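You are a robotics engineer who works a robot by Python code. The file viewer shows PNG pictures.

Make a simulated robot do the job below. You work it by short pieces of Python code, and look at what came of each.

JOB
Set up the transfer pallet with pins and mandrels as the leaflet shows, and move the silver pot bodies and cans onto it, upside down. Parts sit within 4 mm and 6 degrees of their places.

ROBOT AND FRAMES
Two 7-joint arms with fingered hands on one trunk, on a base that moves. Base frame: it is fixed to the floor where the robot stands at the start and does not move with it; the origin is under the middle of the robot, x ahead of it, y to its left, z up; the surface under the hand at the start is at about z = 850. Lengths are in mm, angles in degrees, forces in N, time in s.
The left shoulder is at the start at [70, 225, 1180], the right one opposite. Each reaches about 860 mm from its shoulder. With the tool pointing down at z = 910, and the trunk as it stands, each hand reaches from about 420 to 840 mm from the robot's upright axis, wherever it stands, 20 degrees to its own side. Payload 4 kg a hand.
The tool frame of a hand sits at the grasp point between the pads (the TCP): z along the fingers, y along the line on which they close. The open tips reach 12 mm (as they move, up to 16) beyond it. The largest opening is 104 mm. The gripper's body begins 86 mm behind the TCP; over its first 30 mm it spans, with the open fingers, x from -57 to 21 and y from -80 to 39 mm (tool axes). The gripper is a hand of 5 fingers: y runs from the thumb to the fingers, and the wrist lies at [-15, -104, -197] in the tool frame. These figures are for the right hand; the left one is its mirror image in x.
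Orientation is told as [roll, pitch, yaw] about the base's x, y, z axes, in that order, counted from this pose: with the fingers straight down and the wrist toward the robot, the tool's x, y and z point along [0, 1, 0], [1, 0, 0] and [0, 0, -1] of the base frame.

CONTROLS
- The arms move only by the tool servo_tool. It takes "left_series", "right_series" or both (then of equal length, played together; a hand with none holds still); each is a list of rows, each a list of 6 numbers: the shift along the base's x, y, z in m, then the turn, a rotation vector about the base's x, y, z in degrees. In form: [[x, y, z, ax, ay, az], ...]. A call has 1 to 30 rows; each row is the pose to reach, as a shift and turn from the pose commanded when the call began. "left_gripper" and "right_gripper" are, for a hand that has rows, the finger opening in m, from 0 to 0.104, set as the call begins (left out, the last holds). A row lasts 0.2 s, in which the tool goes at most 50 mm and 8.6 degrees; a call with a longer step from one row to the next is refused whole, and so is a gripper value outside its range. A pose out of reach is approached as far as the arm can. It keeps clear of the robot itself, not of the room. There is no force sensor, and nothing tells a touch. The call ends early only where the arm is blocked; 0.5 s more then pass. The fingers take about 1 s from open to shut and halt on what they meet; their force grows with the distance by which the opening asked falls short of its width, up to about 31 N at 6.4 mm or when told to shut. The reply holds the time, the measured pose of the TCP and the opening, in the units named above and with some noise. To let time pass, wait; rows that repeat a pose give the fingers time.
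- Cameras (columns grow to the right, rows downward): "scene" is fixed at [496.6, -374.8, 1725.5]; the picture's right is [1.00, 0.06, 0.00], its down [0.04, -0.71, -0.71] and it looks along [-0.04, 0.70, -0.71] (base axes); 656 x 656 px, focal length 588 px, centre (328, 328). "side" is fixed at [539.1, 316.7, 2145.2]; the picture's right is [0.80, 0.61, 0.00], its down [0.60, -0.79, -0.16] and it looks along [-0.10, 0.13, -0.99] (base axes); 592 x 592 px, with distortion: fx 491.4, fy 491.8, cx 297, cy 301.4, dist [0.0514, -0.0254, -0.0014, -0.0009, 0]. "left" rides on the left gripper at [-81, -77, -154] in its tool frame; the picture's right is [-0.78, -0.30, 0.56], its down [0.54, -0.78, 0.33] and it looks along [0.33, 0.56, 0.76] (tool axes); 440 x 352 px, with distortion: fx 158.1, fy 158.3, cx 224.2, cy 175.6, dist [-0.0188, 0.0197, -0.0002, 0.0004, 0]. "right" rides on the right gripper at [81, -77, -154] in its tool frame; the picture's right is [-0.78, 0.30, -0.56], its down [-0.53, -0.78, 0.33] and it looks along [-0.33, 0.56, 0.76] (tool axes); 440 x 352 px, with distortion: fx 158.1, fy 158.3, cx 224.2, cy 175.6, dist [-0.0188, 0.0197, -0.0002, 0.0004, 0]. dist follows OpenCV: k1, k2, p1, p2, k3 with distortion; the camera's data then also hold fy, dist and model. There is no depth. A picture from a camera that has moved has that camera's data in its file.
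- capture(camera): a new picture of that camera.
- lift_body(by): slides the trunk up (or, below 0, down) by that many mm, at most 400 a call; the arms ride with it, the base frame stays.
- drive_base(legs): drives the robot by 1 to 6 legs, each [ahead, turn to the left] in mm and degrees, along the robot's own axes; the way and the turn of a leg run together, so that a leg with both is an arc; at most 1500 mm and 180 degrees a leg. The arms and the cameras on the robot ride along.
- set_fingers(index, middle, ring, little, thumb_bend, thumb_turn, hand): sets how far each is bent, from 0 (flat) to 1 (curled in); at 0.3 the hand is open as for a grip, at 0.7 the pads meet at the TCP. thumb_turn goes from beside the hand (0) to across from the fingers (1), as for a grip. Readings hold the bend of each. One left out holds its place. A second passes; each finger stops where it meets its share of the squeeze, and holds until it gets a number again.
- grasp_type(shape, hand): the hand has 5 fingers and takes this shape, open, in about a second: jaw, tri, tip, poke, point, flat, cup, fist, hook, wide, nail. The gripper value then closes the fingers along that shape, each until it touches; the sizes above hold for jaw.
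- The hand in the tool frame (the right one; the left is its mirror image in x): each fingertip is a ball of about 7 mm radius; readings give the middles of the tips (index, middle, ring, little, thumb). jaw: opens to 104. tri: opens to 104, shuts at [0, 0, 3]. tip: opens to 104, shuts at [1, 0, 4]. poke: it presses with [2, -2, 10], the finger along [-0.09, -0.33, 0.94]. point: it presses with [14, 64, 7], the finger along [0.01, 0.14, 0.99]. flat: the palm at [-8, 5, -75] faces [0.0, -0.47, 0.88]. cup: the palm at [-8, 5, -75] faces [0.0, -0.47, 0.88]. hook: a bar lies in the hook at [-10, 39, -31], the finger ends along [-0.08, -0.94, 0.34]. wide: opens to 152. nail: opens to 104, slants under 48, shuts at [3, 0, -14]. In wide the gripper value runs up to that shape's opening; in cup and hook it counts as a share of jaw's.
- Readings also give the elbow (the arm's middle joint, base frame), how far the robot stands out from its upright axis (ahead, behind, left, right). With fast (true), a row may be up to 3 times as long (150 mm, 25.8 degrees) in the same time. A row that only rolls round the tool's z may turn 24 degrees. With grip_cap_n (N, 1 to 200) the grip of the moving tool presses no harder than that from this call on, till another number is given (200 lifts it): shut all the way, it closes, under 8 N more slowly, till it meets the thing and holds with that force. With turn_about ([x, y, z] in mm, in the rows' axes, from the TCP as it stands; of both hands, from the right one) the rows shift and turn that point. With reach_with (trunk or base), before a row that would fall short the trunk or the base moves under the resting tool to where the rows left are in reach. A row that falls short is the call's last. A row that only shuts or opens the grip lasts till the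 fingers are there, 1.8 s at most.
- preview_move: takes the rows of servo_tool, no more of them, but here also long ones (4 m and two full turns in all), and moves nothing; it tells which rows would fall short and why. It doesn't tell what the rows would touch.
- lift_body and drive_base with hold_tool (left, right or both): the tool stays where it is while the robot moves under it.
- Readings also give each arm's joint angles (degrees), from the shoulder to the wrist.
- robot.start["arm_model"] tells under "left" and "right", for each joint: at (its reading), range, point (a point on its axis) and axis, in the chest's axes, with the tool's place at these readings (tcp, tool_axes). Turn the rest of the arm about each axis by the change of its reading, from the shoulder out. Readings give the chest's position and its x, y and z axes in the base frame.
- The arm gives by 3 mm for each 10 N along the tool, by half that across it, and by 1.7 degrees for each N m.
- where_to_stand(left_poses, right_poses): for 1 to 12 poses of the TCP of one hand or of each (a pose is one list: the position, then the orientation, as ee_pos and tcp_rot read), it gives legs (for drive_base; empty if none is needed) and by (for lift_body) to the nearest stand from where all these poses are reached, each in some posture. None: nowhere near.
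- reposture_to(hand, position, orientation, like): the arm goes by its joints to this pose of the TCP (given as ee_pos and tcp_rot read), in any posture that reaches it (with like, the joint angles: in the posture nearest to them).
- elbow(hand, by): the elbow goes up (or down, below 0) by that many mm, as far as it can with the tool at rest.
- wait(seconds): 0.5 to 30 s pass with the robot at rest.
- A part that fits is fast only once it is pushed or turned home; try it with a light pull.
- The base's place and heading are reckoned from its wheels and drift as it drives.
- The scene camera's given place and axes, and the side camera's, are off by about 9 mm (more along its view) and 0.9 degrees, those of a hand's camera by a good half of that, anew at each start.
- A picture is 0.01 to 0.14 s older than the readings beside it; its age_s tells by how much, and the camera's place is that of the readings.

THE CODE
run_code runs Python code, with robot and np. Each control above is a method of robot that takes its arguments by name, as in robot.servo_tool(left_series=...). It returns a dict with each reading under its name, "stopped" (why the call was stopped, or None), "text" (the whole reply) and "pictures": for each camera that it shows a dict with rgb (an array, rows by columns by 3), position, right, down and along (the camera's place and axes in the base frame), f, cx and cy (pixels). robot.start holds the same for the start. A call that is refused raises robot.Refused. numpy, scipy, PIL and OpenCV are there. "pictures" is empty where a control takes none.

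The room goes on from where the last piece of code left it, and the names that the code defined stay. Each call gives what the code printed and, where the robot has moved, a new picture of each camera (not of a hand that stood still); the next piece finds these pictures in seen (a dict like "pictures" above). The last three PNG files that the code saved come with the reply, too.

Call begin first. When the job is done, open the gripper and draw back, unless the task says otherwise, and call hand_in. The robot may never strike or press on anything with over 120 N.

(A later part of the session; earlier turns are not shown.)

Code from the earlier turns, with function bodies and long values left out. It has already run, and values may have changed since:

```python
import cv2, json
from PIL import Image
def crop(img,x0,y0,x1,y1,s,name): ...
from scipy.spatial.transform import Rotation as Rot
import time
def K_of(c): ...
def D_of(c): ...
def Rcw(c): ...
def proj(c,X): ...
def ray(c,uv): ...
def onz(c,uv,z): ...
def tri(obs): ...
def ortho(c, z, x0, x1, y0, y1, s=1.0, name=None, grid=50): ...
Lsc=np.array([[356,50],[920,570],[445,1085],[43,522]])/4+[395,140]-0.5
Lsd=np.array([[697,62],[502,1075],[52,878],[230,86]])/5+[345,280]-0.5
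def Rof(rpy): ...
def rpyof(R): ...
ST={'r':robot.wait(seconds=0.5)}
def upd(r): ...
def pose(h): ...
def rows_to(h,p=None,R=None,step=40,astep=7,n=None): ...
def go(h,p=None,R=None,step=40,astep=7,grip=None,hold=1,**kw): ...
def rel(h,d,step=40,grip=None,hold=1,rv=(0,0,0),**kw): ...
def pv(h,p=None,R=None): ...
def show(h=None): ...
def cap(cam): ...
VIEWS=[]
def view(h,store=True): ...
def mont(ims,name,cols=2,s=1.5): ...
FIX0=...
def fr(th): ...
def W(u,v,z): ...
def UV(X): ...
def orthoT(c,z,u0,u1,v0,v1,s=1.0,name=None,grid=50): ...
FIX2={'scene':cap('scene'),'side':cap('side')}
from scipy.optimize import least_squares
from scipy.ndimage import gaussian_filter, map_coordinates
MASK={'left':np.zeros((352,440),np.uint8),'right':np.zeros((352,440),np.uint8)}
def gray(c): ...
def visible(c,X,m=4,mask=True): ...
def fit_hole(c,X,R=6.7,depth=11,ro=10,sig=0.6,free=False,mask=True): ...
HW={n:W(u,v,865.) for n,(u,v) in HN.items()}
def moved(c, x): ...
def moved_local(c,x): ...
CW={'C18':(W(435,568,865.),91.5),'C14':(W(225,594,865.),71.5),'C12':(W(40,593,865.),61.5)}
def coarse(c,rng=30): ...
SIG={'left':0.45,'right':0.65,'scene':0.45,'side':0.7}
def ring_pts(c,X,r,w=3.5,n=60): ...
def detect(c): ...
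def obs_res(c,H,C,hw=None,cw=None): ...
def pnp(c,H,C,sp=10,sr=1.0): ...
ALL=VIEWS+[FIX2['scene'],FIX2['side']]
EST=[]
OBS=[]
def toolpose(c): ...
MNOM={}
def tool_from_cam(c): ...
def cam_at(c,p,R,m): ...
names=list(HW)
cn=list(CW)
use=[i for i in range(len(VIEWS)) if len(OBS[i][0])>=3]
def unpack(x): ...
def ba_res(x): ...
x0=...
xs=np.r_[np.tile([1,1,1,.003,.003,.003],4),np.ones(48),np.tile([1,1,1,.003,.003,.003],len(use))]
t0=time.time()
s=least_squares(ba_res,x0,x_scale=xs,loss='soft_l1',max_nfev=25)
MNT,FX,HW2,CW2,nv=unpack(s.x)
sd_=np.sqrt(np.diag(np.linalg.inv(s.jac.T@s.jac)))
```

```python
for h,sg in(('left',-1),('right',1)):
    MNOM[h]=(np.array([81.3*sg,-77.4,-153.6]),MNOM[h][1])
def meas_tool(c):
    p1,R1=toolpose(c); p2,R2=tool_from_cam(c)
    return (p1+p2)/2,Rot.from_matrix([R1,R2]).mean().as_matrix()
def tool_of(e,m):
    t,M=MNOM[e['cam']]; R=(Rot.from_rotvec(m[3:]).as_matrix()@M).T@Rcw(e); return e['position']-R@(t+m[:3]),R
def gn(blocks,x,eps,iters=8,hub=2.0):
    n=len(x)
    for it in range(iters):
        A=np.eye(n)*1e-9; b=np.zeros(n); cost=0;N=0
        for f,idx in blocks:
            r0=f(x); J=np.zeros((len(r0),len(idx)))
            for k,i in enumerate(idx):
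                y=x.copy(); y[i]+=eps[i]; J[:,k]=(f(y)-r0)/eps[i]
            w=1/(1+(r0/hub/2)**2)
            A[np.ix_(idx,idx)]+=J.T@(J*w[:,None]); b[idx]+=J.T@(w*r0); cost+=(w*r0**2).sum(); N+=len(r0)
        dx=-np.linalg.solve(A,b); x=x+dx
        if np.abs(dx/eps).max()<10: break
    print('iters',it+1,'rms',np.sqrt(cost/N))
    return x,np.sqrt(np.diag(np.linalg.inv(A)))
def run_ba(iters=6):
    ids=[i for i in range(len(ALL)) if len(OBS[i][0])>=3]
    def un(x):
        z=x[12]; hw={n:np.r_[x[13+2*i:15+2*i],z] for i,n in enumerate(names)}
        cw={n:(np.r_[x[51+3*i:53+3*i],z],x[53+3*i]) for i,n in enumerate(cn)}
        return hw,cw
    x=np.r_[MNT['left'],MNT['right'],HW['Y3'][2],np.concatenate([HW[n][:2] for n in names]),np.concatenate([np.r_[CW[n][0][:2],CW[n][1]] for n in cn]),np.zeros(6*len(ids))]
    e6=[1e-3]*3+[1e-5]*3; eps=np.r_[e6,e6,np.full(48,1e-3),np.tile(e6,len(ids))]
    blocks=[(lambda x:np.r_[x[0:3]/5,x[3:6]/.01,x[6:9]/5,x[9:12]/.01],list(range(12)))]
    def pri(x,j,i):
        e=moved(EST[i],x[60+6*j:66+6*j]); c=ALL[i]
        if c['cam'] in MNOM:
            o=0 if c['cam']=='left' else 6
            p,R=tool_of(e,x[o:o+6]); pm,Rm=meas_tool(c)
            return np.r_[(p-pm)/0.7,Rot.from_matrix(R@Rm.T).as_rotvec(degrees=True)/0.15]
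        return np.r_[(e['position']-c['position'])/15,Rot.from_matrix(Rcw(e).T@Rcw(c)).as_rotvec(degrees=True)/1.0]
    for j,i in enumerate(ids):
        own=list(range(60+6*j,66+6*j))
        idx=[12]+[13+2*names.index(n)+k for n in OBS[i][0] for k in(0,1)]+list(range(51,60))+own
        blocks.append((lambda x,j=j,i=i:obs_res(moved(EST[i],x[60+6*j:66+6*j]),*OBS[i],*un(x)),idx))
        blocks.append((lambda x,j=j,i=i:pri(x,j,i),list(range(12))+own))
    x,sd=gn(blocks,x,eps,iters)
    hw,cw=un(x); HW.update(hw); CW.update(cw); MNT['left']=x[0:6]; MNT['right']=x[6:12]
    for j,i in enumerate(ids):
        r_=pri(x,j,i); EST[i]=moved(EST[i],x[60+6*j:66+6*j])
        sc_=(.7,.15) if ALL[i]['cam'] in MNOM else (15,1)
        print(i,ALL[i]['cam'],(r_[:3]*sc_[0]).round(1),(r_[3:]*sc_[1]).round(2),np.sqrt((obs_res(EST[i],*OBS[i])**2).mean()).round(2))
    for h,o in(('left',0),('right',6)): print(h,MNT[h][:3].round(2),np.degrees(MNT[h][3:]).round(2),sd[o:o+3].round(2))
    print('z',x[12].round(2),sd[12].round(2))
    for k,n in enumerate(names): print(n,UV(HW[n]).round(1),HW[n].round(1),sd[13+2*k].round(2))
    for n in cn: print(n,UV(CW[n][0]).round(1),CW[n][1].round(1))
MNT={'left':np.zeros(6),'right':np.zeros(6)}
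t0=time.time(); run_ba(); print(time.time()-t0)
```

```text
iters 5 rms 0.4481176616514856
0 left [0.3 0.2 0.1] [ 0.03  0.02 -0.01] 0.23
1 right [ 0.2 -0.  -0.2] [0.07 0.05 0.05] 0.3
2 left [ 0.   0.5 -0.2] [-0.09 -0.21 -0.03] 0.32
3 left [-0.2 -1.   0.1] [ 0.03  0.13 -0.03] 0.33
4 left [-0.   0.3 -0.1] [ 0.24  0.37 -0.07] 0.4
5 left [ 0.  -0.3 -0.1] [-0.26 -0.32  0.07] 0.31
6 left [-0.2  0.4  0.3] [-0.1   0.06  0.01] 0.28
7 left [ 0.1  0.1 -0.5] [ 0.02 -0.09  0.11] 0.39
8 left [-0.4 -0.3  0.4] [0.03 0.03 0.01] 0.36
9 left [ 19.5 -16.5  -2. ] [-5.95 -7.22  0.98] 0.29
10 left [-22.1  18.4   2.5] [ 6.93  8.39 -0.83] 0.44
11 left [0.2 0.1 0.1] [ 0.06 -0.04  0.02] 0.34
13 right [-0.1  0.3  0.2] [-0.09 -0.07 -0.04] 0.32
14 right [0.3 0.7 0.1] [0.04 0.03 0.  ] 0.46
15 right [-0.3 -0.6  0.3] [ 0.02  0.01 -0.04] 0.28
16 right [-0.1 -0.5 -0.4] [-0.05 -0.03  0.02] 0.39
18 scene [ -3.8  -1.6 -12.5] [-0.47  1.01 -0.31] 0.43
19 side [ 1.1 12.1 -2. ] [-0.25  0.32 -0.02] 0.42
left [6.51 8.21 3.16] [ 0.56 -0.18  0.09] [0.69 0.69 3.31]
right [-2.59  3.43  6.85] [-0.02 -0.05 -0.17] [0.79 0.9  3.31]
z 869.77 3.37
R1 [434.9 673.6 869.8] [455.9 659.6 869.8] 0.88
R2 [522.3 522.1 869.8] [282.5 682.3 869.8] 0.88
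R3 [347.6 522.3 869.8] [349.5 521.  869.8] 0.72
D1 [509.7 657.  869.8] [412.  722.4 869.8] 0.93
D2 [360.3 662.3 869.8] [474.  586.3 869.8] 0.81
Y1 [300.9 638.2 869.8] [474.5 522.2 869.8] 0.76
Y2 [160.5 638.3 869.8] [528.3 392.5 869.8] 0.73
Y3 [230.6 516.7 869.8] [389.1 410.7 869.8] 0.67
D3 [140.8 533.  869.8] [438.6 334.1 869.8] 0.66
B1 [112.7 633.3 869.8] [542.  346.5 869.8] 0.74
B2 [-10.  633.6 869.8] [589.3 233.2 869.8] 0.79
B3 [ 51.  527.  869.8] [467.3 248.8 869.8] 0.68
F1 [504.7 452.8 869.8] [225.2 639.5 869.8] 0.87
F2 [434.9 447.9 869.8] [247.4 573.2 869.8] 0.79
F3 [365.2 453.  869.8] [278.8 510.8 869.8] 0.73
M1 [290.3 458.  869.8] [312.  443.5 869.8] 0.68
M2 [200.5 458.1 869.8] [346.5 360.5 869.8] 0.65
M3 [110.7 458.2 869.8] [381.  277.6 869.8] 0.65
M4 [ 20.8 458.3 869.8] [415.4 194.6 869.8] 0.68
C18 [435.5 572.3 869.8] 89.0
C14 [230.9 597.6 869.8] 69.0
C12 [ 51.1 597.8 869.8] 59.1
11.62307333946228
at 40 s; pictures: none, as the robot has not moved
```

```python
def tool_from_cam(c):
    t,M=MNOM[c['cam']]; R=(M.T@Rcw(c)).T; return c['position']-R@t,R
def tool_of(e,m):
    t,M=MNOM[e['cam']]; R=((Rot.from_rotvec(m[3:]).as_matrix()@M).T@Rcw(e)).T; return e['position']-R@(t+m[:3]),R
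import io,contextlib
with contextlib.redirect_stdout(io.StringIO()): run_ba()
for i in range(len(ALL)):
    if len(OBS[i][0])>=3: OBS[i]=detect(EST[i])
run_ba()
```

```text
iters 3 rms 0.36583667032965944
0 left [0.5 0.1 0.3] [-0.05 -0.06 -0.02] 0.26
1 right [ 0.2  0.1 -0.1] [ 0.01 -0.05 -0.01] 0.38
2 left [ 0.   0.7 -0. ] [ 0.05  0.   -0.04] 0.35
3 left [ 0.  -1.1 -0.1] [-0.11 -0.   -0.04] 0.35
4 left [-0.   0.3 -0.2] [-0.12  0.09 -0.08] 0.4
5 left [-0.5  0.1 -0.2] [-0.02  0.12  0.06] 0.34
6 left [-0.3  0.2  0.2] [-0.03  0.1  -0.01] 0.33
7 left [ 0.3  0.1 -0.8] [ 0.02 -0.06  0.07] 0.37
8 left [-0.3  0.   0.2] [-0.03  0.   -0.02] 0.39
9 left [-0.   0.1  0.2] [0.06 0.04 0.01] 0.31
10 left [-0.3 -0.5  0.1] [0.06 0.02 0.07] 0.42
11 left [0.3 0.1 0.4] [ 0.08 -0.03  0.01] 0.37
13 right [-0.1  0.2  0.2] [-0.06  0.01 -0.02] 0.33
14 right [ 0.1  0.5 -0. ] [0.04 0.06 0.02] 0.5
15 right [-0.3 -0.8  0.4] [ 0.02  0.04 -0.02] 0.32
16 right [ 0.2 -0.4 -0.5] [-0.06 -0.02  0.02] 0.41
18 scene [-2.7 -2.5 -9.2] [-0.5   1.01 -0.29] 0.42
19 side [ 1.1 12.2  1.7] [-0.24  0.29  0.  ] 0.34
left [6.59 9.09 1.26] [ 0.64 -0.19  0.09] [0.63 0.64 1.88]
right [-3.02  4.26  5.11] [-0.03 -0.05 -0.14] [0.76 0.8  1.91]
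z 870.78 1.85
R1 [435.6 674.2 870.8] [456.2 660.5 870.8] 0.79
R2 [523.  522.6 870.8] [282.7 683.1 870.8] 0.75
R3 [347.9 522.8 870.8] [349.9 521.5 870.8] 0.62
D1 [510.3 657.9 870.8] [412.5 723.2 870.8] 0.83
D2 [360.7 663.  870.8] [474.5 586.9 870.8] 0.71
Y1 [301.1 638.9 870.8] [475.  522.7 870.8] 0.67
Y2 [160.5 639.2 870.8] [529.1 392.9 870.8] 0.64
Y3 [230.7 517.3 870.8] [389.7 411.1 870.8] 0.58
D3 [140.7 533.7 870.8] [439.3 334.2 870.8] 0.58
B1 [112.6 634.2 870.8] [542.9 346.8 870.8] 0.64
B2 [-10.4 634.6 870.8] [590.3 233.3 870.8] 0.69
B3 [ 50.7 527.7 870.8] [468.1 248.8 870.8] 0.6
F1 [505.3 453.1 870.8] [225.3 640.2 870.8] 0.73
F2 [435.4 448.2 870.8] [247.5 573.8 870.8] 0.67
F3 [365.5 453.4 870.8] [279.  511.2 870.8] 0.62
M1 [290.5 458.5 870.8] [312.4 443.8 870.8] 0.58
M2 [200.4 458.6 870.8] [347.  360.7 870.8] 0.56
M3 [110.5 458.9 870.8] [381.7 277.7 870.8] 0.57
M4 [ 20.5 459.  870.8] [416.2 194.6 870.8] 0.6
C18 [436.  573.  870.8] 89.2
C14 [231.  598.4 870.8] 69.1
C12 [ 50.8 598.8 870.8] 59.2
at 40 s; pictures: none, as the robot has not moved
```

```python
def corr(c):
    if c['cam'] in MNOM:
        p,R=meas_tool(c); return cam_at(c,p,R,MNT[c['cam']])
    e=EST[18] if c['cam']=='scene' else EST[19]; d=dict(c)
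    for k in('position','right','down','along'): d[k]=e[k]
    return d
for i in (12,17): EST[i]=corr(VIEWS[i])
LC=np.array([tri([(EST[18],a),(EST[19],b)])[0] for a,b in zip(Lsc,Lsd)]); print(UV(LC).round(1))
def leaf(c,s=3):
    a,b=np.meshgrid(np.linspace(0,1,420*s),np.linspace(0,1,300*s))
    X=((1-a)*(1-b))[...,None]*LC[0]+(a*(1-b))[...,None]*LC[1]+(a*b)[...,None]*LC[2]+((1-a)*b)[...,None]*LC[3]
    uv=proj(c,X).astype(np.float32); return cv2.remap(c['rgb'],uv[...,0],uv[...,1],cv2.INTER_LANCZOS4)
Image.fromarray(leaf(EST[6])).save('a.png')
Image.fromarray(leaf(EST[3])).save('b.png')
mont([EST[7]['rgb'][20:220,240:440],EST[8]['rgb'][40:240,200:400],EST[17]['rgb'][90:290,20:220],EST[14]['rgb'][152:352,150:350]],'c.png',2,3)
```

```text
[[ 379.8  952.2 1115.7]
 [ -40.2  957.5 1112.4]
 [ -42.1  804.7  856. ]
 [ 376.   800.   856.1]]
at 40 s; pictures: a.png, b.png, c.png
```

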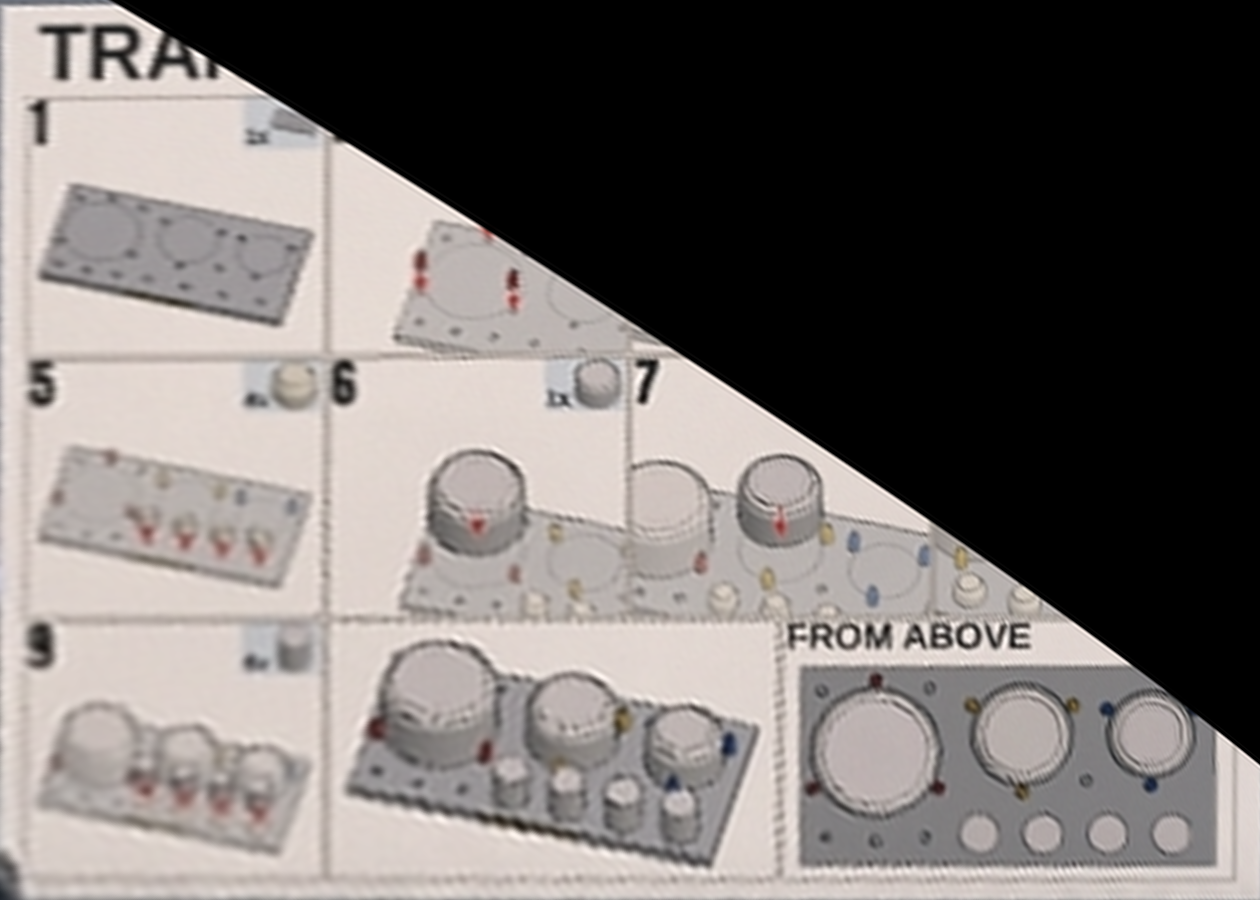

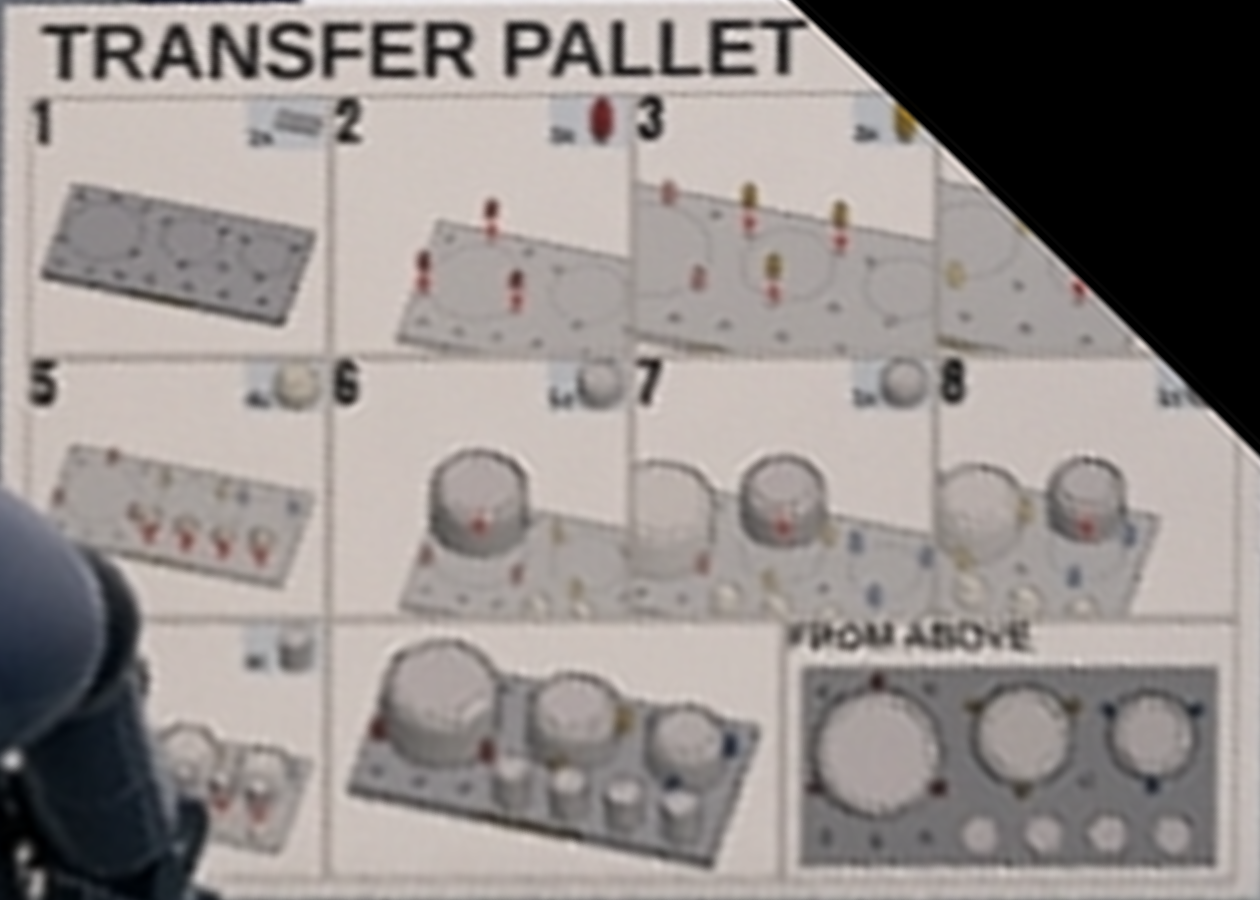

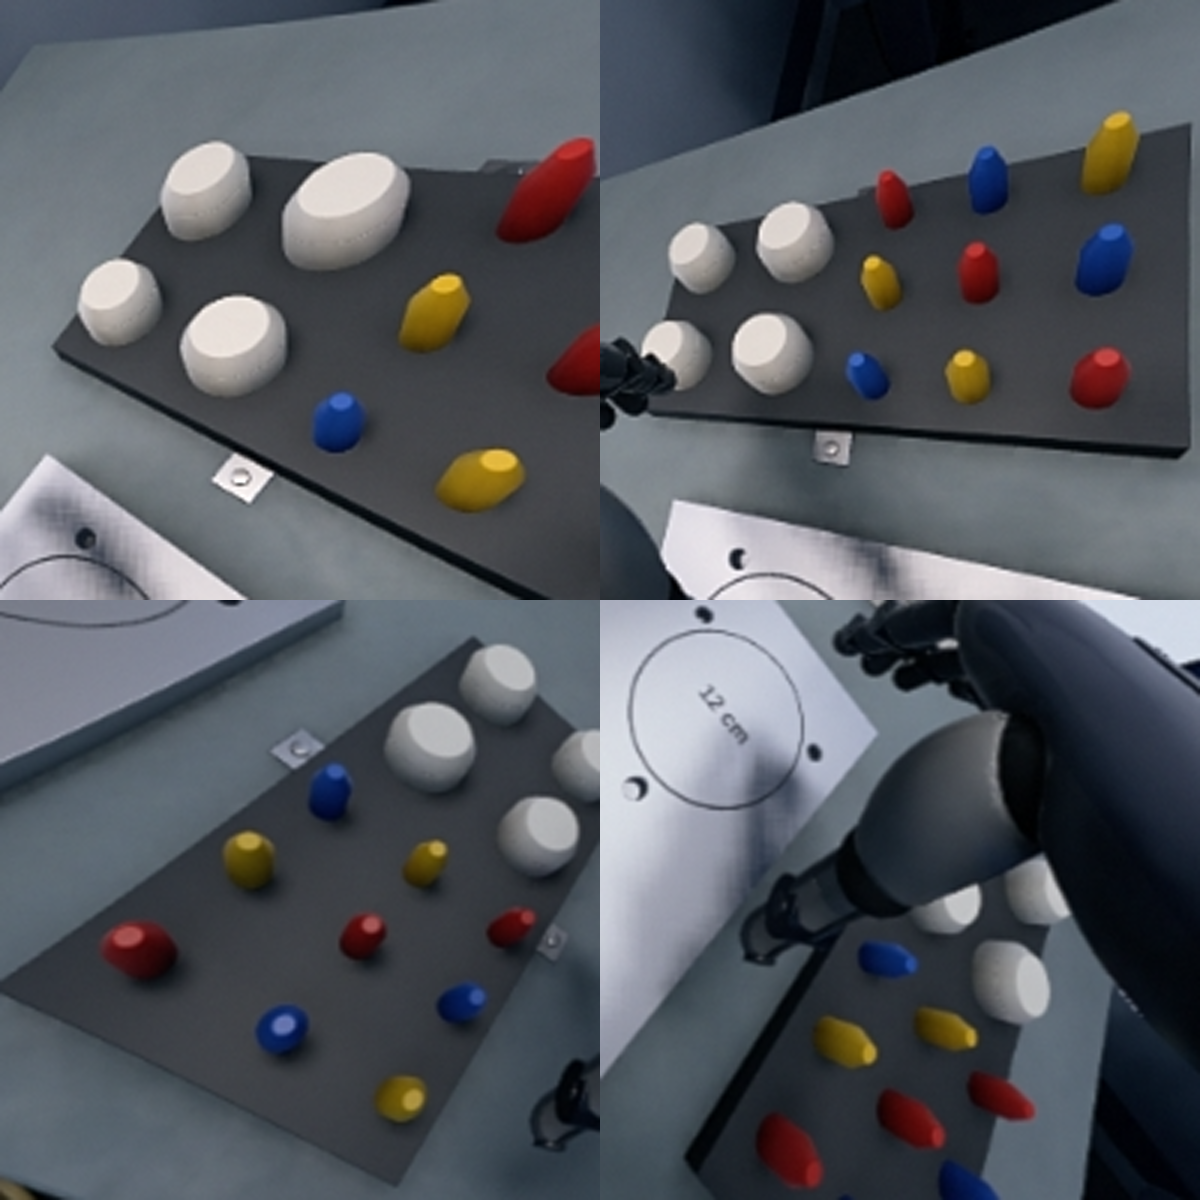

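```python
from scipy.spatial import ConvexHull
A64=np.linspace(0,2*np.pi,64,endpoint=False); C64=np.stack([np.cos(A64),np.sin(A64),0*A64],1)
def rev_pts(X,prof,Rb=None):
    L=np.concatenate([C64*r+[0,0,z] for r,z in prof])
    return (L if Rb is None else L@Rb.T)+X
def hull(c,pts):
    uv=proj(c,pts); h=ConvexHull(uv); return uv[h.vertices],h.equations
def sil_samples(c,pts,ds=1.5):
    V,eq=hull(c,pts); V=np.r_[V,V[:1]]; L=np.r_[0,np.cumsum(np.linalg.norm(np.diff(V,axis=0),axis=1))]
    s=np.arange(0,L[-1],max(ds,L[-1]/120)); Pp=np.c_[np.interp(s,L,V[:,0]),np.interp(s,L,V[:,1])]
    k=(Pp@eq[:,:2].T+eq[:,2]).argmax(1); return Pp,eq[k,:2]
def find_edges(c,pts,w=2.5,thr=6,mask=True,keep=None):
    Pp,N=sil_samples(c,pts); H_,W_=c['rgb'].shape[:2]
    ok=(Pp[:,0]>4)&(Pp[:,0]<W_-5)&(Pp[:,1]>4)&(Pp[:,1]<H_-5)
    Pp,N=Pp[ok],N[ok]
    if mask is True and c['cam'] in MASK:
        ok=MASK[c['cam']][Pp[:,1].astype(int),Pp[:,0].astype(int)]==0; Pp,N=Pp[ok],N[ok]
    if keep is not None and len(Pp):
        ok=keep(Pp,N); Pp,N=Pp[ok],N[ok]
    if len(Pp)==0: return np.zeros((0,2))
    s=np.arange(-w-.5,w+.51,.25); T=np.c_[-N[:,1],N[:,0]]
    G=Pp[:,None,None]+s[None,:,None,None]*N[:,None,None]+np.array([-.7,0,.7])[None,None,:,None]*T[:,None,None]
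    pr=np.stack([cv2.remap(c['rgb'][...,k].astype(np.float32),G[...,0].reshape(len(Pp),-1).astype(np.float32),G[...,1].reshape(len(Pp),-1).astype(np.float32),cv2.INTER_CUBIC).reshape(G.shape[:3]).mean(2) for k in range(3)],-1)
    g=np.linalg.norm(pr[:,4:]-pr[:,:-4],axis=2); sm=s[2:-2]
    out=[]
    for p,n,gg in zip(Pp,N,g):
        k=(gg*np.exp(-(sm/w)**2*0.5)).argmax()
        if gg[k]<thr or k==0 or k==len(gg)-1: continue
        lo,hi=max(k-3,0),min(k+4,len(gg)); ww=np.clip(gg[lo:hi]-0.7*gg[k],0,None)
        out.append(p+n*(ww*sm[lo:hi]).sum()/ww.sum())
    return np.array(out).reshape(-1,2)
def sil_res(c,pts,E):
    V,eq=hull(c,pts); return (E@eq[:,:2].T+eq[:,2]).max(1)
def draw(c,objs,box=None,s=4,E=None):
    if box is None:
        uv=np.concatenate([proj(c,o) for o in objs]); lo=np.maximum(uv.min(0)-15,0).astype(int); hi=np.minimum(uv.max(0)+15,c['rgb'].shape[1::-1]).astype(int); box=(*lo,*hi)
    x0,y0,x1,y1=box; im=cv2.resize(c['rgb'][y0:y1,x0:x1],None,fx=s,fy=s,interpolation=cv2.INTER_CUBIC)
    for o in objs:
        V,_=hull(c,o); cv2.polylines(im,[(((V-[x0,y0]+.5)*s-.5)*16).astype(np.int32)],True,(0,255,0),1,cv2.LINE_AA,4)
    if E is not None:
        for p in E: cv2.circle(im,tuple(((p-[x0,y0]+.5)*s-.5).round().astype(int).tolist()),1,(255,0,255),-1)
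    return im
# first guesses by triangulating the tops
sc_top={'r1':(190,305),'y1':(313,264),'b1':(433,225),'b2':(249,448),'r2':(377,402),'y2':(503,358),'y3':(315,606),'b3':(447,557),'r3':(578,509),'m1':(603,217),'m2':(787,156),'m3':(714,418),'m4':(905,346)}
v8_top={'r1':(1107,358),'y1':(964,360),'b1':(857,360),'b2':(1117,233),'r2':(977,250),'y2':(874,263),'y3':(1121,121),'b3':(988,153),'r3':(886,176),'m1':(762,338),'m2':(668,342),'m3':(786,225),'m4':(694,245)}
RK={}
for n in sc_top:
    X,e=tri([(EST[18],np.array(sc_top[n])/4+[300,420]-.5),(EST[8],(np.array(v8_top[n])-[600,0])/3+[200,40]-.5)]); RK[n]=X; print(n,X.round(1),UV(X).round(1),e)
X,e=tri([(EST[18],np.array([97,326])/4+[300,420]-.5),(EST[8],(np.array([1188,448])-[600,0])/3+[200,40]-.5)]); print('rack corner',X,e)
```

```text
r1 [483.1  60.2 910.1] [-129.2  469.4  910.1] [array([-0.1,  0. ]), array([-0.2, -0. ])]
y1 [529.3  79.7 909.6] [-128.9  519.5  909.6] [array([-0.,  0.]), array([-0., -0.])]
b1 [575.5  98.5 909.6] [-129.2  569.4  909.6] [array([ 0., -0.]), array([0., 0.])]
b2 [505.2   4.9 910.3] [-188.8  468.7  910.3] [array([-0.7,  0.1]), array([-1. , -0.1])]
r2 [551.9  24.3 910.9] [-188.7  519.2  910.9] [array([-0.3,  0.1]), array([-0.3, -0. ])]
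y2 [598.1  43.5 910.7] [-188.7  569.2  910.7] [array([-0.5,  0.2]), array([-0.5, -0. ])]
y3 [528.7 -50.4 910.3] [-248.9  469.2  910.3] [array([-0.6,  0.1]), array([-0.9,  0. ])]
b3 [574.8 -31.1 910.2] [-248.8  519.2  910.2] [array([-0.3,  0.1]), array([-0.3,  0. ])]
r3 [621.6 -11.8 910.3] [-248.8  569.8  910.3] [array([-0.,  0.]), array([-0.,  0.])]
m1 [640.7 106.7 905.5] [-146.6  632.8  905.5] [array([-0.5,  0.4]), array([-0.5, -0. ])]
m2 [714.6 136.7 903.4] [-147.2  712.6  903.4] [array([-1.1,  1.3]), array([-1.2,  0.1])]
m3 [674.4  27.6 903.4] [-232.6  633.6  903.4] [array([-0.2,  0.1]), array([-0.2,  0. ])]
m4 [747.4  58.8 901.7] [-231.7  713.   901.7] [array([-0.9,  1. ]), array([-0.8,  0. ])]
rack corner [446.61101456  71.32625262 870.01500562] [array([-0.1, -0. ]), array([-0.1, -0. ])]
at 40 s; pictures: none, as the robot has not moved
```

```python
def fit_group(keys,prof_fn,p0,views,psd,its=3):
    x=np.r_[p0,np.concatenate([RK[k][:2] for k in keys])]; m=len(p0)
    obj=lambda x,j: rev_pts(np.r_[x[m+2*j:m+2*j+2],0],prof_fn(x[:m]))
    for it in range(its):
        blocks=[(lambda x:(x[:m]-p0)/psd,list(range(m)))]
        for c in views:
            for j in range(len(keys)):
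                o=obj(x,j)
                if not visible(c,o[::8],3).all(): continue
                E=find_edges(c,o,w=2.5 if it==0 else 1.5)
                if len(E)>8: blocks.append((lambda x,c=c,j=j,E=E:sil_res(c,obj(x,j),E)/0.3,list(range(m))+[m+2*j,m+2*j+1]))
        x,sd=gn(blocks,x,np.full(len(x),1e-2),4)
    print(x[:m].round(2),sd[:m].round(2))
    for j,k in enumerate(keys): RK[k]=np.r_[x[m+2*j:m+2*j+2],870.]; print(k,RK[k].round(1),UV(RK[k]).round(1))
    return x[:m]
vs=[EST[i] for i in(1,7,8,13,14,15,16,18)]
pf=lambda p:[(p[0],p[1]),(p[0],p[2]),(p[3],p[4])]
pk=[k for k in RK if k[0]!='m']; mk=[k for k in RK if k[0]=='m']
PINP=fit_group(pk,pf,np.array([9.5,870,897,4.5,910]),vs,np.array([3,3,8,3,3]))
MANP=fit_group(mk,pf,np.array([25,870,890,17,905]),vs,np.array([4,3,8,4,4]))
objs=[rev_pts(RK[k]*[1,1,0],pf(PINP if k in pk else MANP)) for k in RK]
Image.fromarray(draw(EST[8],objs,s=5)).save('a.png'); Image.fromarray(draw(EST[18],objs,s=5)).save('b.png')
```

```text
iters 3 rms 1.1245183123821616
iters 2 rms 0.9370026669843384
iters 1 rms 0.9441361456937596
[  8.82 871.51 896.77   3.85 911.51] [0.02 0.09 0.14 0.09 0.17]
r1 [483.1  60.3 870. ] [-129.2  469.4  870. ]
y1 [529.2  79.5 870. ] [-129.1  519.4  870. ]
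b1 [575.2  98.9 870. ] [-128.8  569.3  870. ]
b2 [506.1   5.3 870. ] [-188.8  469.6  870. ]
r2 [552.3  24.3 870. ] [-188.9  519.6  870. ]
y2 [598.3  43.6 870. ] [-188.7  569.4  870. ]
y3 [529.1 -50.1 870. ] [-248.7  469.7  870. ]
b3 [575.3 -31.3 870. ] [-249.1  519.5  870. ]
r3 [621.4 -11.9 870. ] [-248.8  569.5  870. ]
iters 3 rms 0.9733109383972711
iters 2 rms 0.79630752530097
iters 1 rms 0.8042723069663935
[ 24.86 871.92 891.5   18.06 904.1 ] [0.03 0.1  0.14 0.19 0.26]
m1 [642.6 108.1 870. ] [-146.1  635.   870. ]
m2 [716.2 138.9 870. ] [-145.7  714.8  870. ]
m3 [675.7  28.4 870. ] [-232.3  635.2  870. ]
m4 [749.2  59.4 870. ] [-231.8  714.9  870. ]
at 40 s; pictures: a.png, b.png
```

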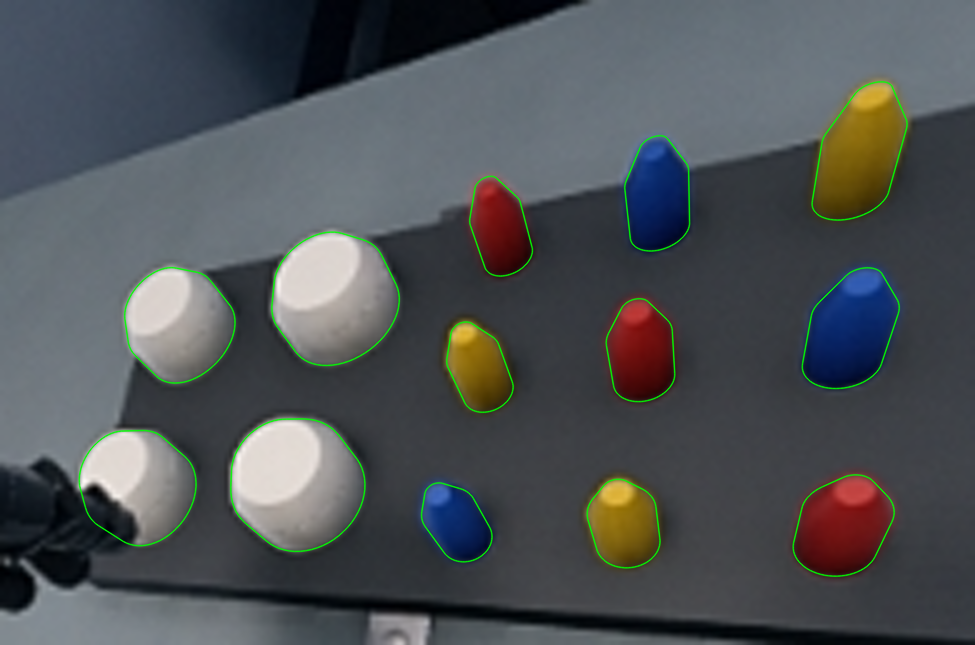

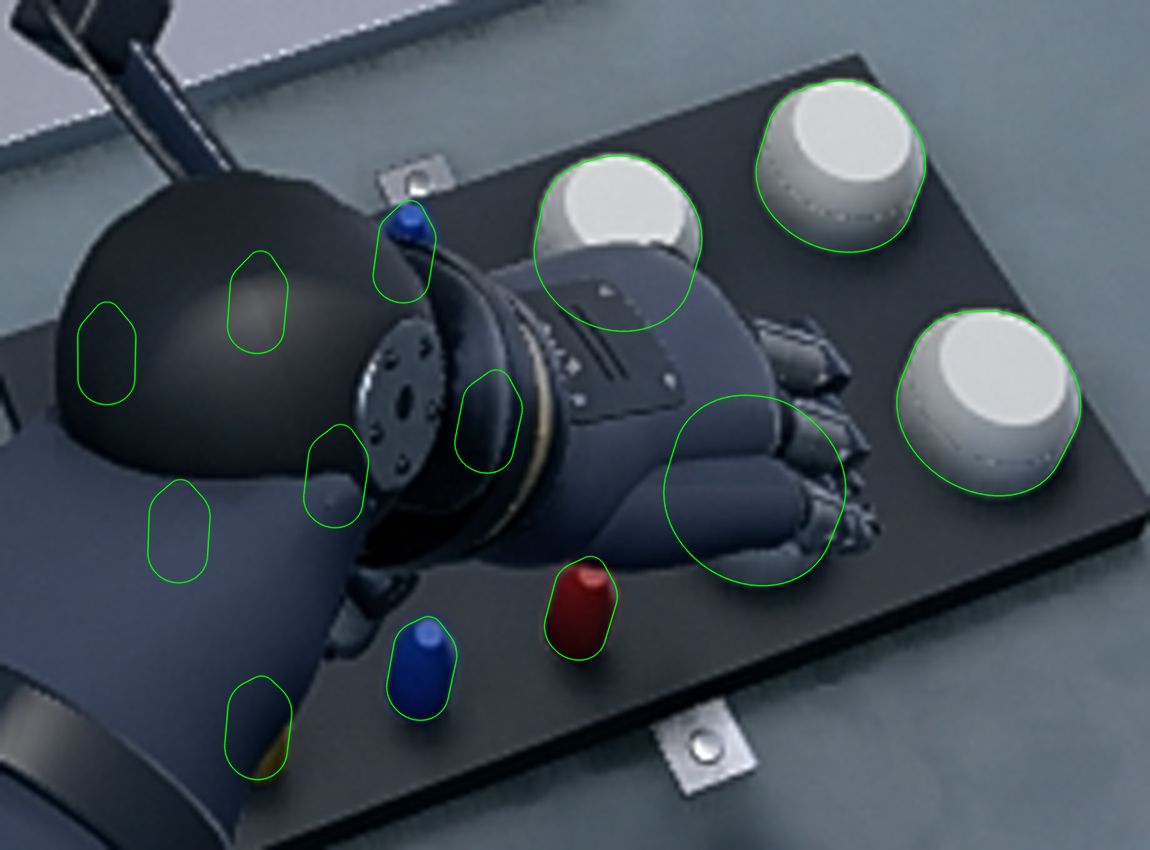

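```python
def go(h,p=None,R=None,step=40,astep=7,grip=None,hold=1,**kw):
    # moves from the tracked command where there is one
    if R is not None and np.ndim(R)==1: R=Rof(R)
    for it in range(8):
        p0,Rc=CMD[h]
        dp=np.zeros(3) if p is None else np.asarray(p,float)-p0
        rv=np.zeros(3) if R is None else Rot.from_matrix(R@Rc.T).as_rotvec(degrees=True)
        n=max(1,int(np.ceil(max(np.linalg.norm(dp)/step,np.linalg.norm(rv)/astep))))
        rows=[list(dp*k/n/1000)+list(rv*k/n) for k in range(1,n+1)]
        last=n+hold<=30
        rows=rows+[rows[-1]]*hold if last else rows[:min(28,n-1)]
        a={h+'_series':rows}
        if grip is not None: a[h+'_gripper']=grip/1000
        r=upd(robot.servo_tool(**a,**kw))
        e=np.array(rows[-1]); CMD[h]=(p0+e[:3]*1000,Rot.from_rotvec(e[3:],degrees=True).as_matrix()@Rc)
        extra=[k for k in r if k not in BASEKEYS]
        if r.get('stopped') or extra:
            print('NOTE',r.get('stopped'),{k:r[k] for k in extra}); 
            if r.get('stopped') or 'short' in r['text']: CMD[h]=pose(h); break
        if last: break
    if np.linalg.norm(dev(h)[:3])>3.5: print('dev',h,dev(h))
    return r
def dev(h):
    p,R=pose(h); return np.r_[p-CMD[h][0],Rot.from_matrix(R@CMD[h][1].T).as_rotvec(degrees=True)].round(1)
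def rel(h,d,**kw): return go(h,CMD[h][0]+np.asarray(d,float),**kw)
BASEKEYS=set(ST['r'].keys())
CMD={h:pose(h) for h in('left','right')}
go('right',[480,-200,1100],[0,0,20]); print(dev('right'))
go('left',[480,300,1050],[0,0,0]); print(dev('left'))
ims=[]
for sh in('jaw','tri','tip'):
    upd(robot.grasp_type(shape=sh,hand='left'))
    for g in(40,18):
        r=go('left',grip=g,hold=5); print(sh,g,r['left_finger_gap'],r['left_fingertips'],r['left_bend'],dev('left'))
    c=corr(dict(cap('scene'),cam='scene')); u,v=proj(c,pose('left')[0]).astype(int)
    ims.append(cv2.resize(c['rgb'][v-90:v+30,u-70:u+50],None,fx=3.6,fy=3.6,interpolation=cv2.INTER_CUBIC))
    ims.append(cv2.resize(cap('left')['rgb'][120:280,150:310],None,fx=2.7,fy=2.7,interpolation=cv2.INTER_CUBIC))
mont(ims[0::2]+ims[1::2],'a.png',3,1)
```

```text
NOTE None {"right joints allow a turn about the tool's z of": [330.0, -20.0]}
dev right [5.3 0.4 1.3 0.2 0.3 0.1]
[5.3 0.4 1.3 0.2 0.3 0.1]
NOTE None {"left joints allow a turn about the tool's z of": [210.0, -130.0]}
[-0.6  0.4 -0.4 -0.2  0.1 -0.2]
NOTE None {"left joints allow a turn about the tool's z of": [210.0, -130.0]}
jaw 40 39.5 [[-5.6, 27.1, 4.2], [11.0, 27.2, 3.9], [26.9, 27.8, 0.0], [42.5, 29.0, -12.5], [0.7, -27.2, 2.9]] [0.55, 0.55, 0.55, 0.55, 0.55, 1.0] [-0.3  0.3 -0.4 -0.2  0.1 -0.2]
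NOTE None {"left joints allow a turn about the tool's z of": [210.0, -130.0]}
jaw 18 17.3 [[-6.5, 16.6, 2.3], [11.2, 15.2, 4.0], [27.5, 16.2, 0.2], [43.3, 19.1, -11.7], [-0.3, -17.5, 3.4]] [0.63, 0.64, 0.63, 0.63, 0.64, 1.0] [-0.3  0.3 -0.4 -0.2  0.1 -0.2]
NOTE None {"left joints allow a turn about the tool's z of": [210.0, -130.0]}
tri 40 37.7 [[-9.0, 27.6, 4.0], [9.5, 26.8, 4.7], [25.1, -6.5, -54.9], [35.8, -7.5, -62.1], [-0.2, -28.2, 2.1]] [0.55, 0.55, 0.95, 0.96, 0.56, 1.0] [-0.3  0.3 -0.4 -0.2  0.1 -0.2]
NOTE None {"left joints allow a turn about the tool's z of": [210.0, -130.0]}
tri 18 17.6 [[-8.7, 16.1, 4.0], [8.7, 15.8, 3.9], [25.1, -6.5, -54.9], [36.1, -8.5, -61.7], [-0.2, -17.5, 2.7]] [0.63, 0.63, 0.95, 0.96, 0.63, 1.0] [-0.3  0.3 -0.4 -0.2  0.1 -0.2]
NOTE None {"left joints allow a turn about the tool's z of": [210.0, -130.0]}
tip 40 39.8 [[0.5, 27.1, 4.3], [9.3, -4.1, -47.5], [24.9, -6.8, -55.5], [36.9, -8.2, -62.3], [0.7, -28.0, 3.2]] [0.54, 0.93, 0.95, 0.96, 0.54, 1.0] [-0.3  0.3 -0.4 -0.2  0.1 -0.2]
NOTE None {"left joints allow a turn about the tool's z of": [210.0, -130.0]}
tip 18 15.0 [[-0.5, 15.7, 4.1], [9.5, -4.3, -47.5], [24.8, -6.9, -54.4], [36.4, -7.2, -61.1], [-0.5, -16.8, 3.1]] [0.62, 0.93, 0.95, 0.96, 0.64, 1.0] [-0.3  0.3 -0.4 -0.2  0.1 -0.2]
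at 61 s; pictures: scene, right, left, side, a.png
```

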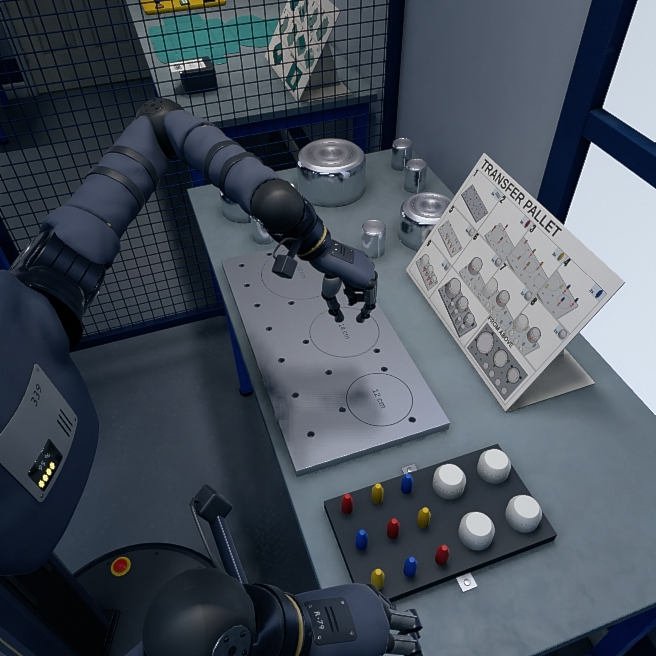

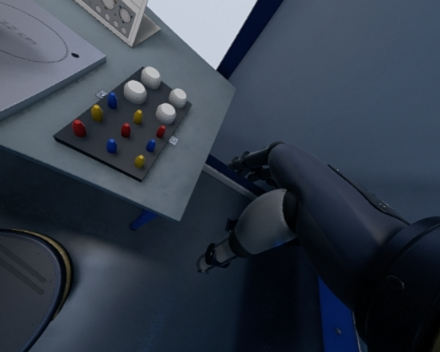

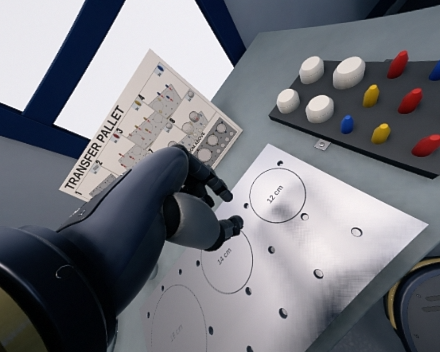

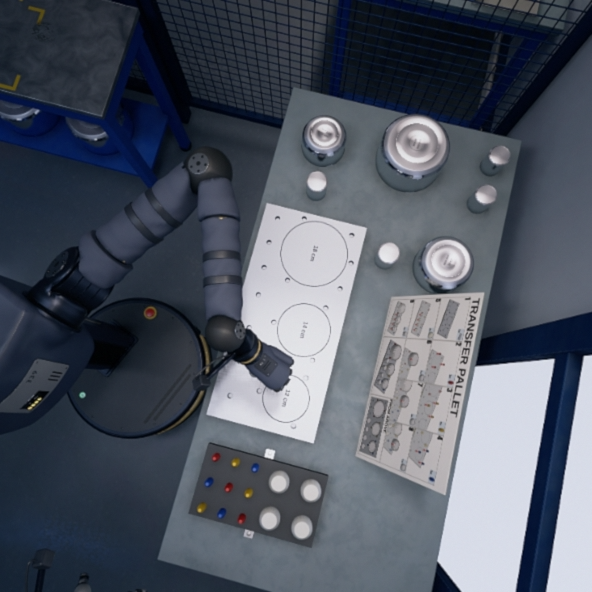

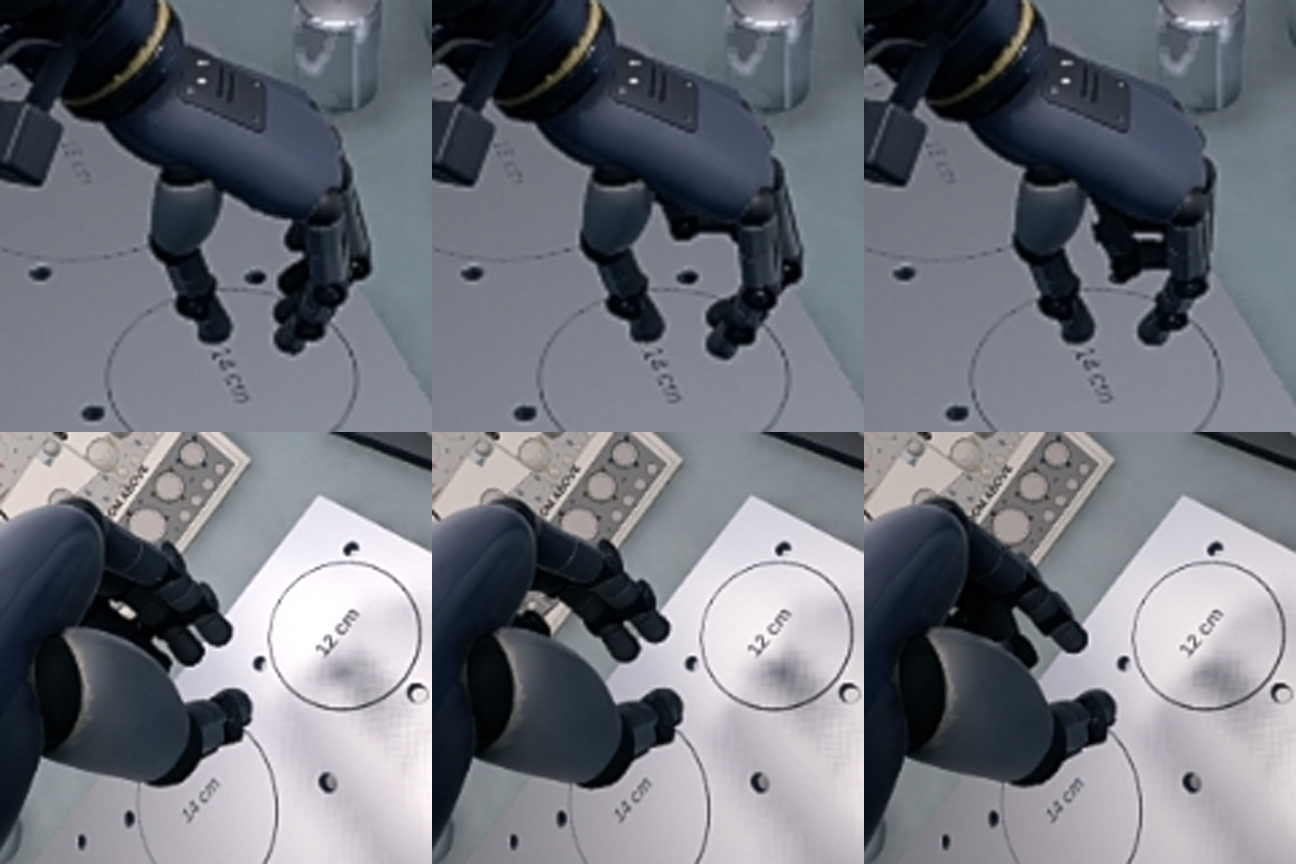

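```python
BASEKEYS|={"right joints allow a turn about the tool's z of","left joints allow a turn about the tool's z of"}
PINPROF=[(8.9,0),(8.9,25.3),(3.9,40)]; MANPROF=[(24.9,0),(24.9,20),(18,32.5)]
ZT=HW['Y3'][2]
for k in RK: RK[k][2]=ZT+0.4
SCENE_OBJ={k:rev_pts(RK[k],PINPROF if k[0]!='m' else MANPROF) for k in RK}   # things standing at known places
FILLED=set()
def snap(h):
    c=dict(cap(h)); c['cam']=h; c['st']={k:v for k,v in ST['r'].items() if k not in('pictures','text')}; return c
def detect(c):
    H={}
    for n,X in HW.items():
        if n in FILLED: continue
        f=fit_hole(c,X,depth=16.3,sig=SIG[c['cam']])
        if f and f['q']<0.16 and 20<f['con']<300 and np.linalg.norm(f['p'][:2])<5: H[n]=f['uv']
    C={n:ring_pts(c,X,r) for n,(X,r) in CW.items() if n not in FILLED}
    return H,C
def locate(h,skip=(),sp=0.7,sr=0.15,verbose=True,wait=True):
    if wait: upd(robot.wait(seconds=0.5))
    c=snap(h); pm,Rm=meas_tool(c)
    mk=lambda x: cam_at(c,pm+x[:3],Rot.from_rotvec(x[3:]).as_matrix()@Rm,MNT[h])
    x=np.zeros(6); gray(c); e=mk(x); H,C=detect(e)
    Es=[(o,find_edges(e,o,w=2)) for k,o in SCENE_OBJ.items() if k not in skip and visible(e,o[::8],3).all()]
    Es=[(o,E) for o,E in Es if len(E)>8]
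    f=lambda x:np.concatenate([obs_res(mk(x),H,C),x[:3]/sp,x[3:]/np.radians(sr)]+[sil_res(mk(x),o,E)/0.6 for o,E in Es])
    with contextlib.redirect_stdout(io.StringIO()): x,sd=gn([(f,list(range(6)))],x,np.array([1e-3]*3+[1e-5]*3),5,hub=1.0)
    e=mk(x); e['p']=pm+x[:3]; e['R']=Rot.from_rotvec(x[3:]).as_matrix()@Rm
    if verbose: print('loc',h,e['p'].round(1),rpyof(e['R']).round(1),'vs read',x[:3].round(1),'sd',sd[:3].round(2),'n',len(H),sum(len(v) for v in C.values()),len(Es),'vs cmd',(e['p']-CMD[h][0]).round(1))
    return e
upd(robot.grasp_type(shape='tri',hand='left'))
print(pv('left',RK['r1']+[0,0,18],[0,0,-28])[:100])
go('left',RK['r1']+[0,0,130],[0,0,-28],grip=36); 
go('left',RK['r1']+[0,0,62]); 
e=locate('left',skip=['r1']); show('left')
Image.fromarray(draw(e,list(SCENE_OBJ.values()),box=(140,60,400,300),s=4)).save('a.png')
```

```text
left hand would fall short: row 3 (row 3: joint 1, 2 at its end (1 is at the shoulder); short by 35.
NOTE None {'left hand out of reach, approached as far as the arm can': 'row 2 (row 2: joint 1, 2 at its end (1 is at the shoulder); short by 13.0 mm and 0.0 degrees)'}
loc left [482.1  61.8 945.4] [ -0.1   0.1 -28.3] vs read [-0.5  0.1 -0.2] sd [0.2  0.15 0.2 ] n 2 31 5 vs cmd [-0.6  0.3  0.2]
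left [482.7, 61.7, 945.2] [0.0, -0.1, -28.2] gap 35.8 q [-66.5, 146.7, 54.8, 122.2, 54.1, -45.8, 78.9] elb [337.9, 391.2, 1290.7]
at 65 s; pictures: scene, left, side, a.png
```

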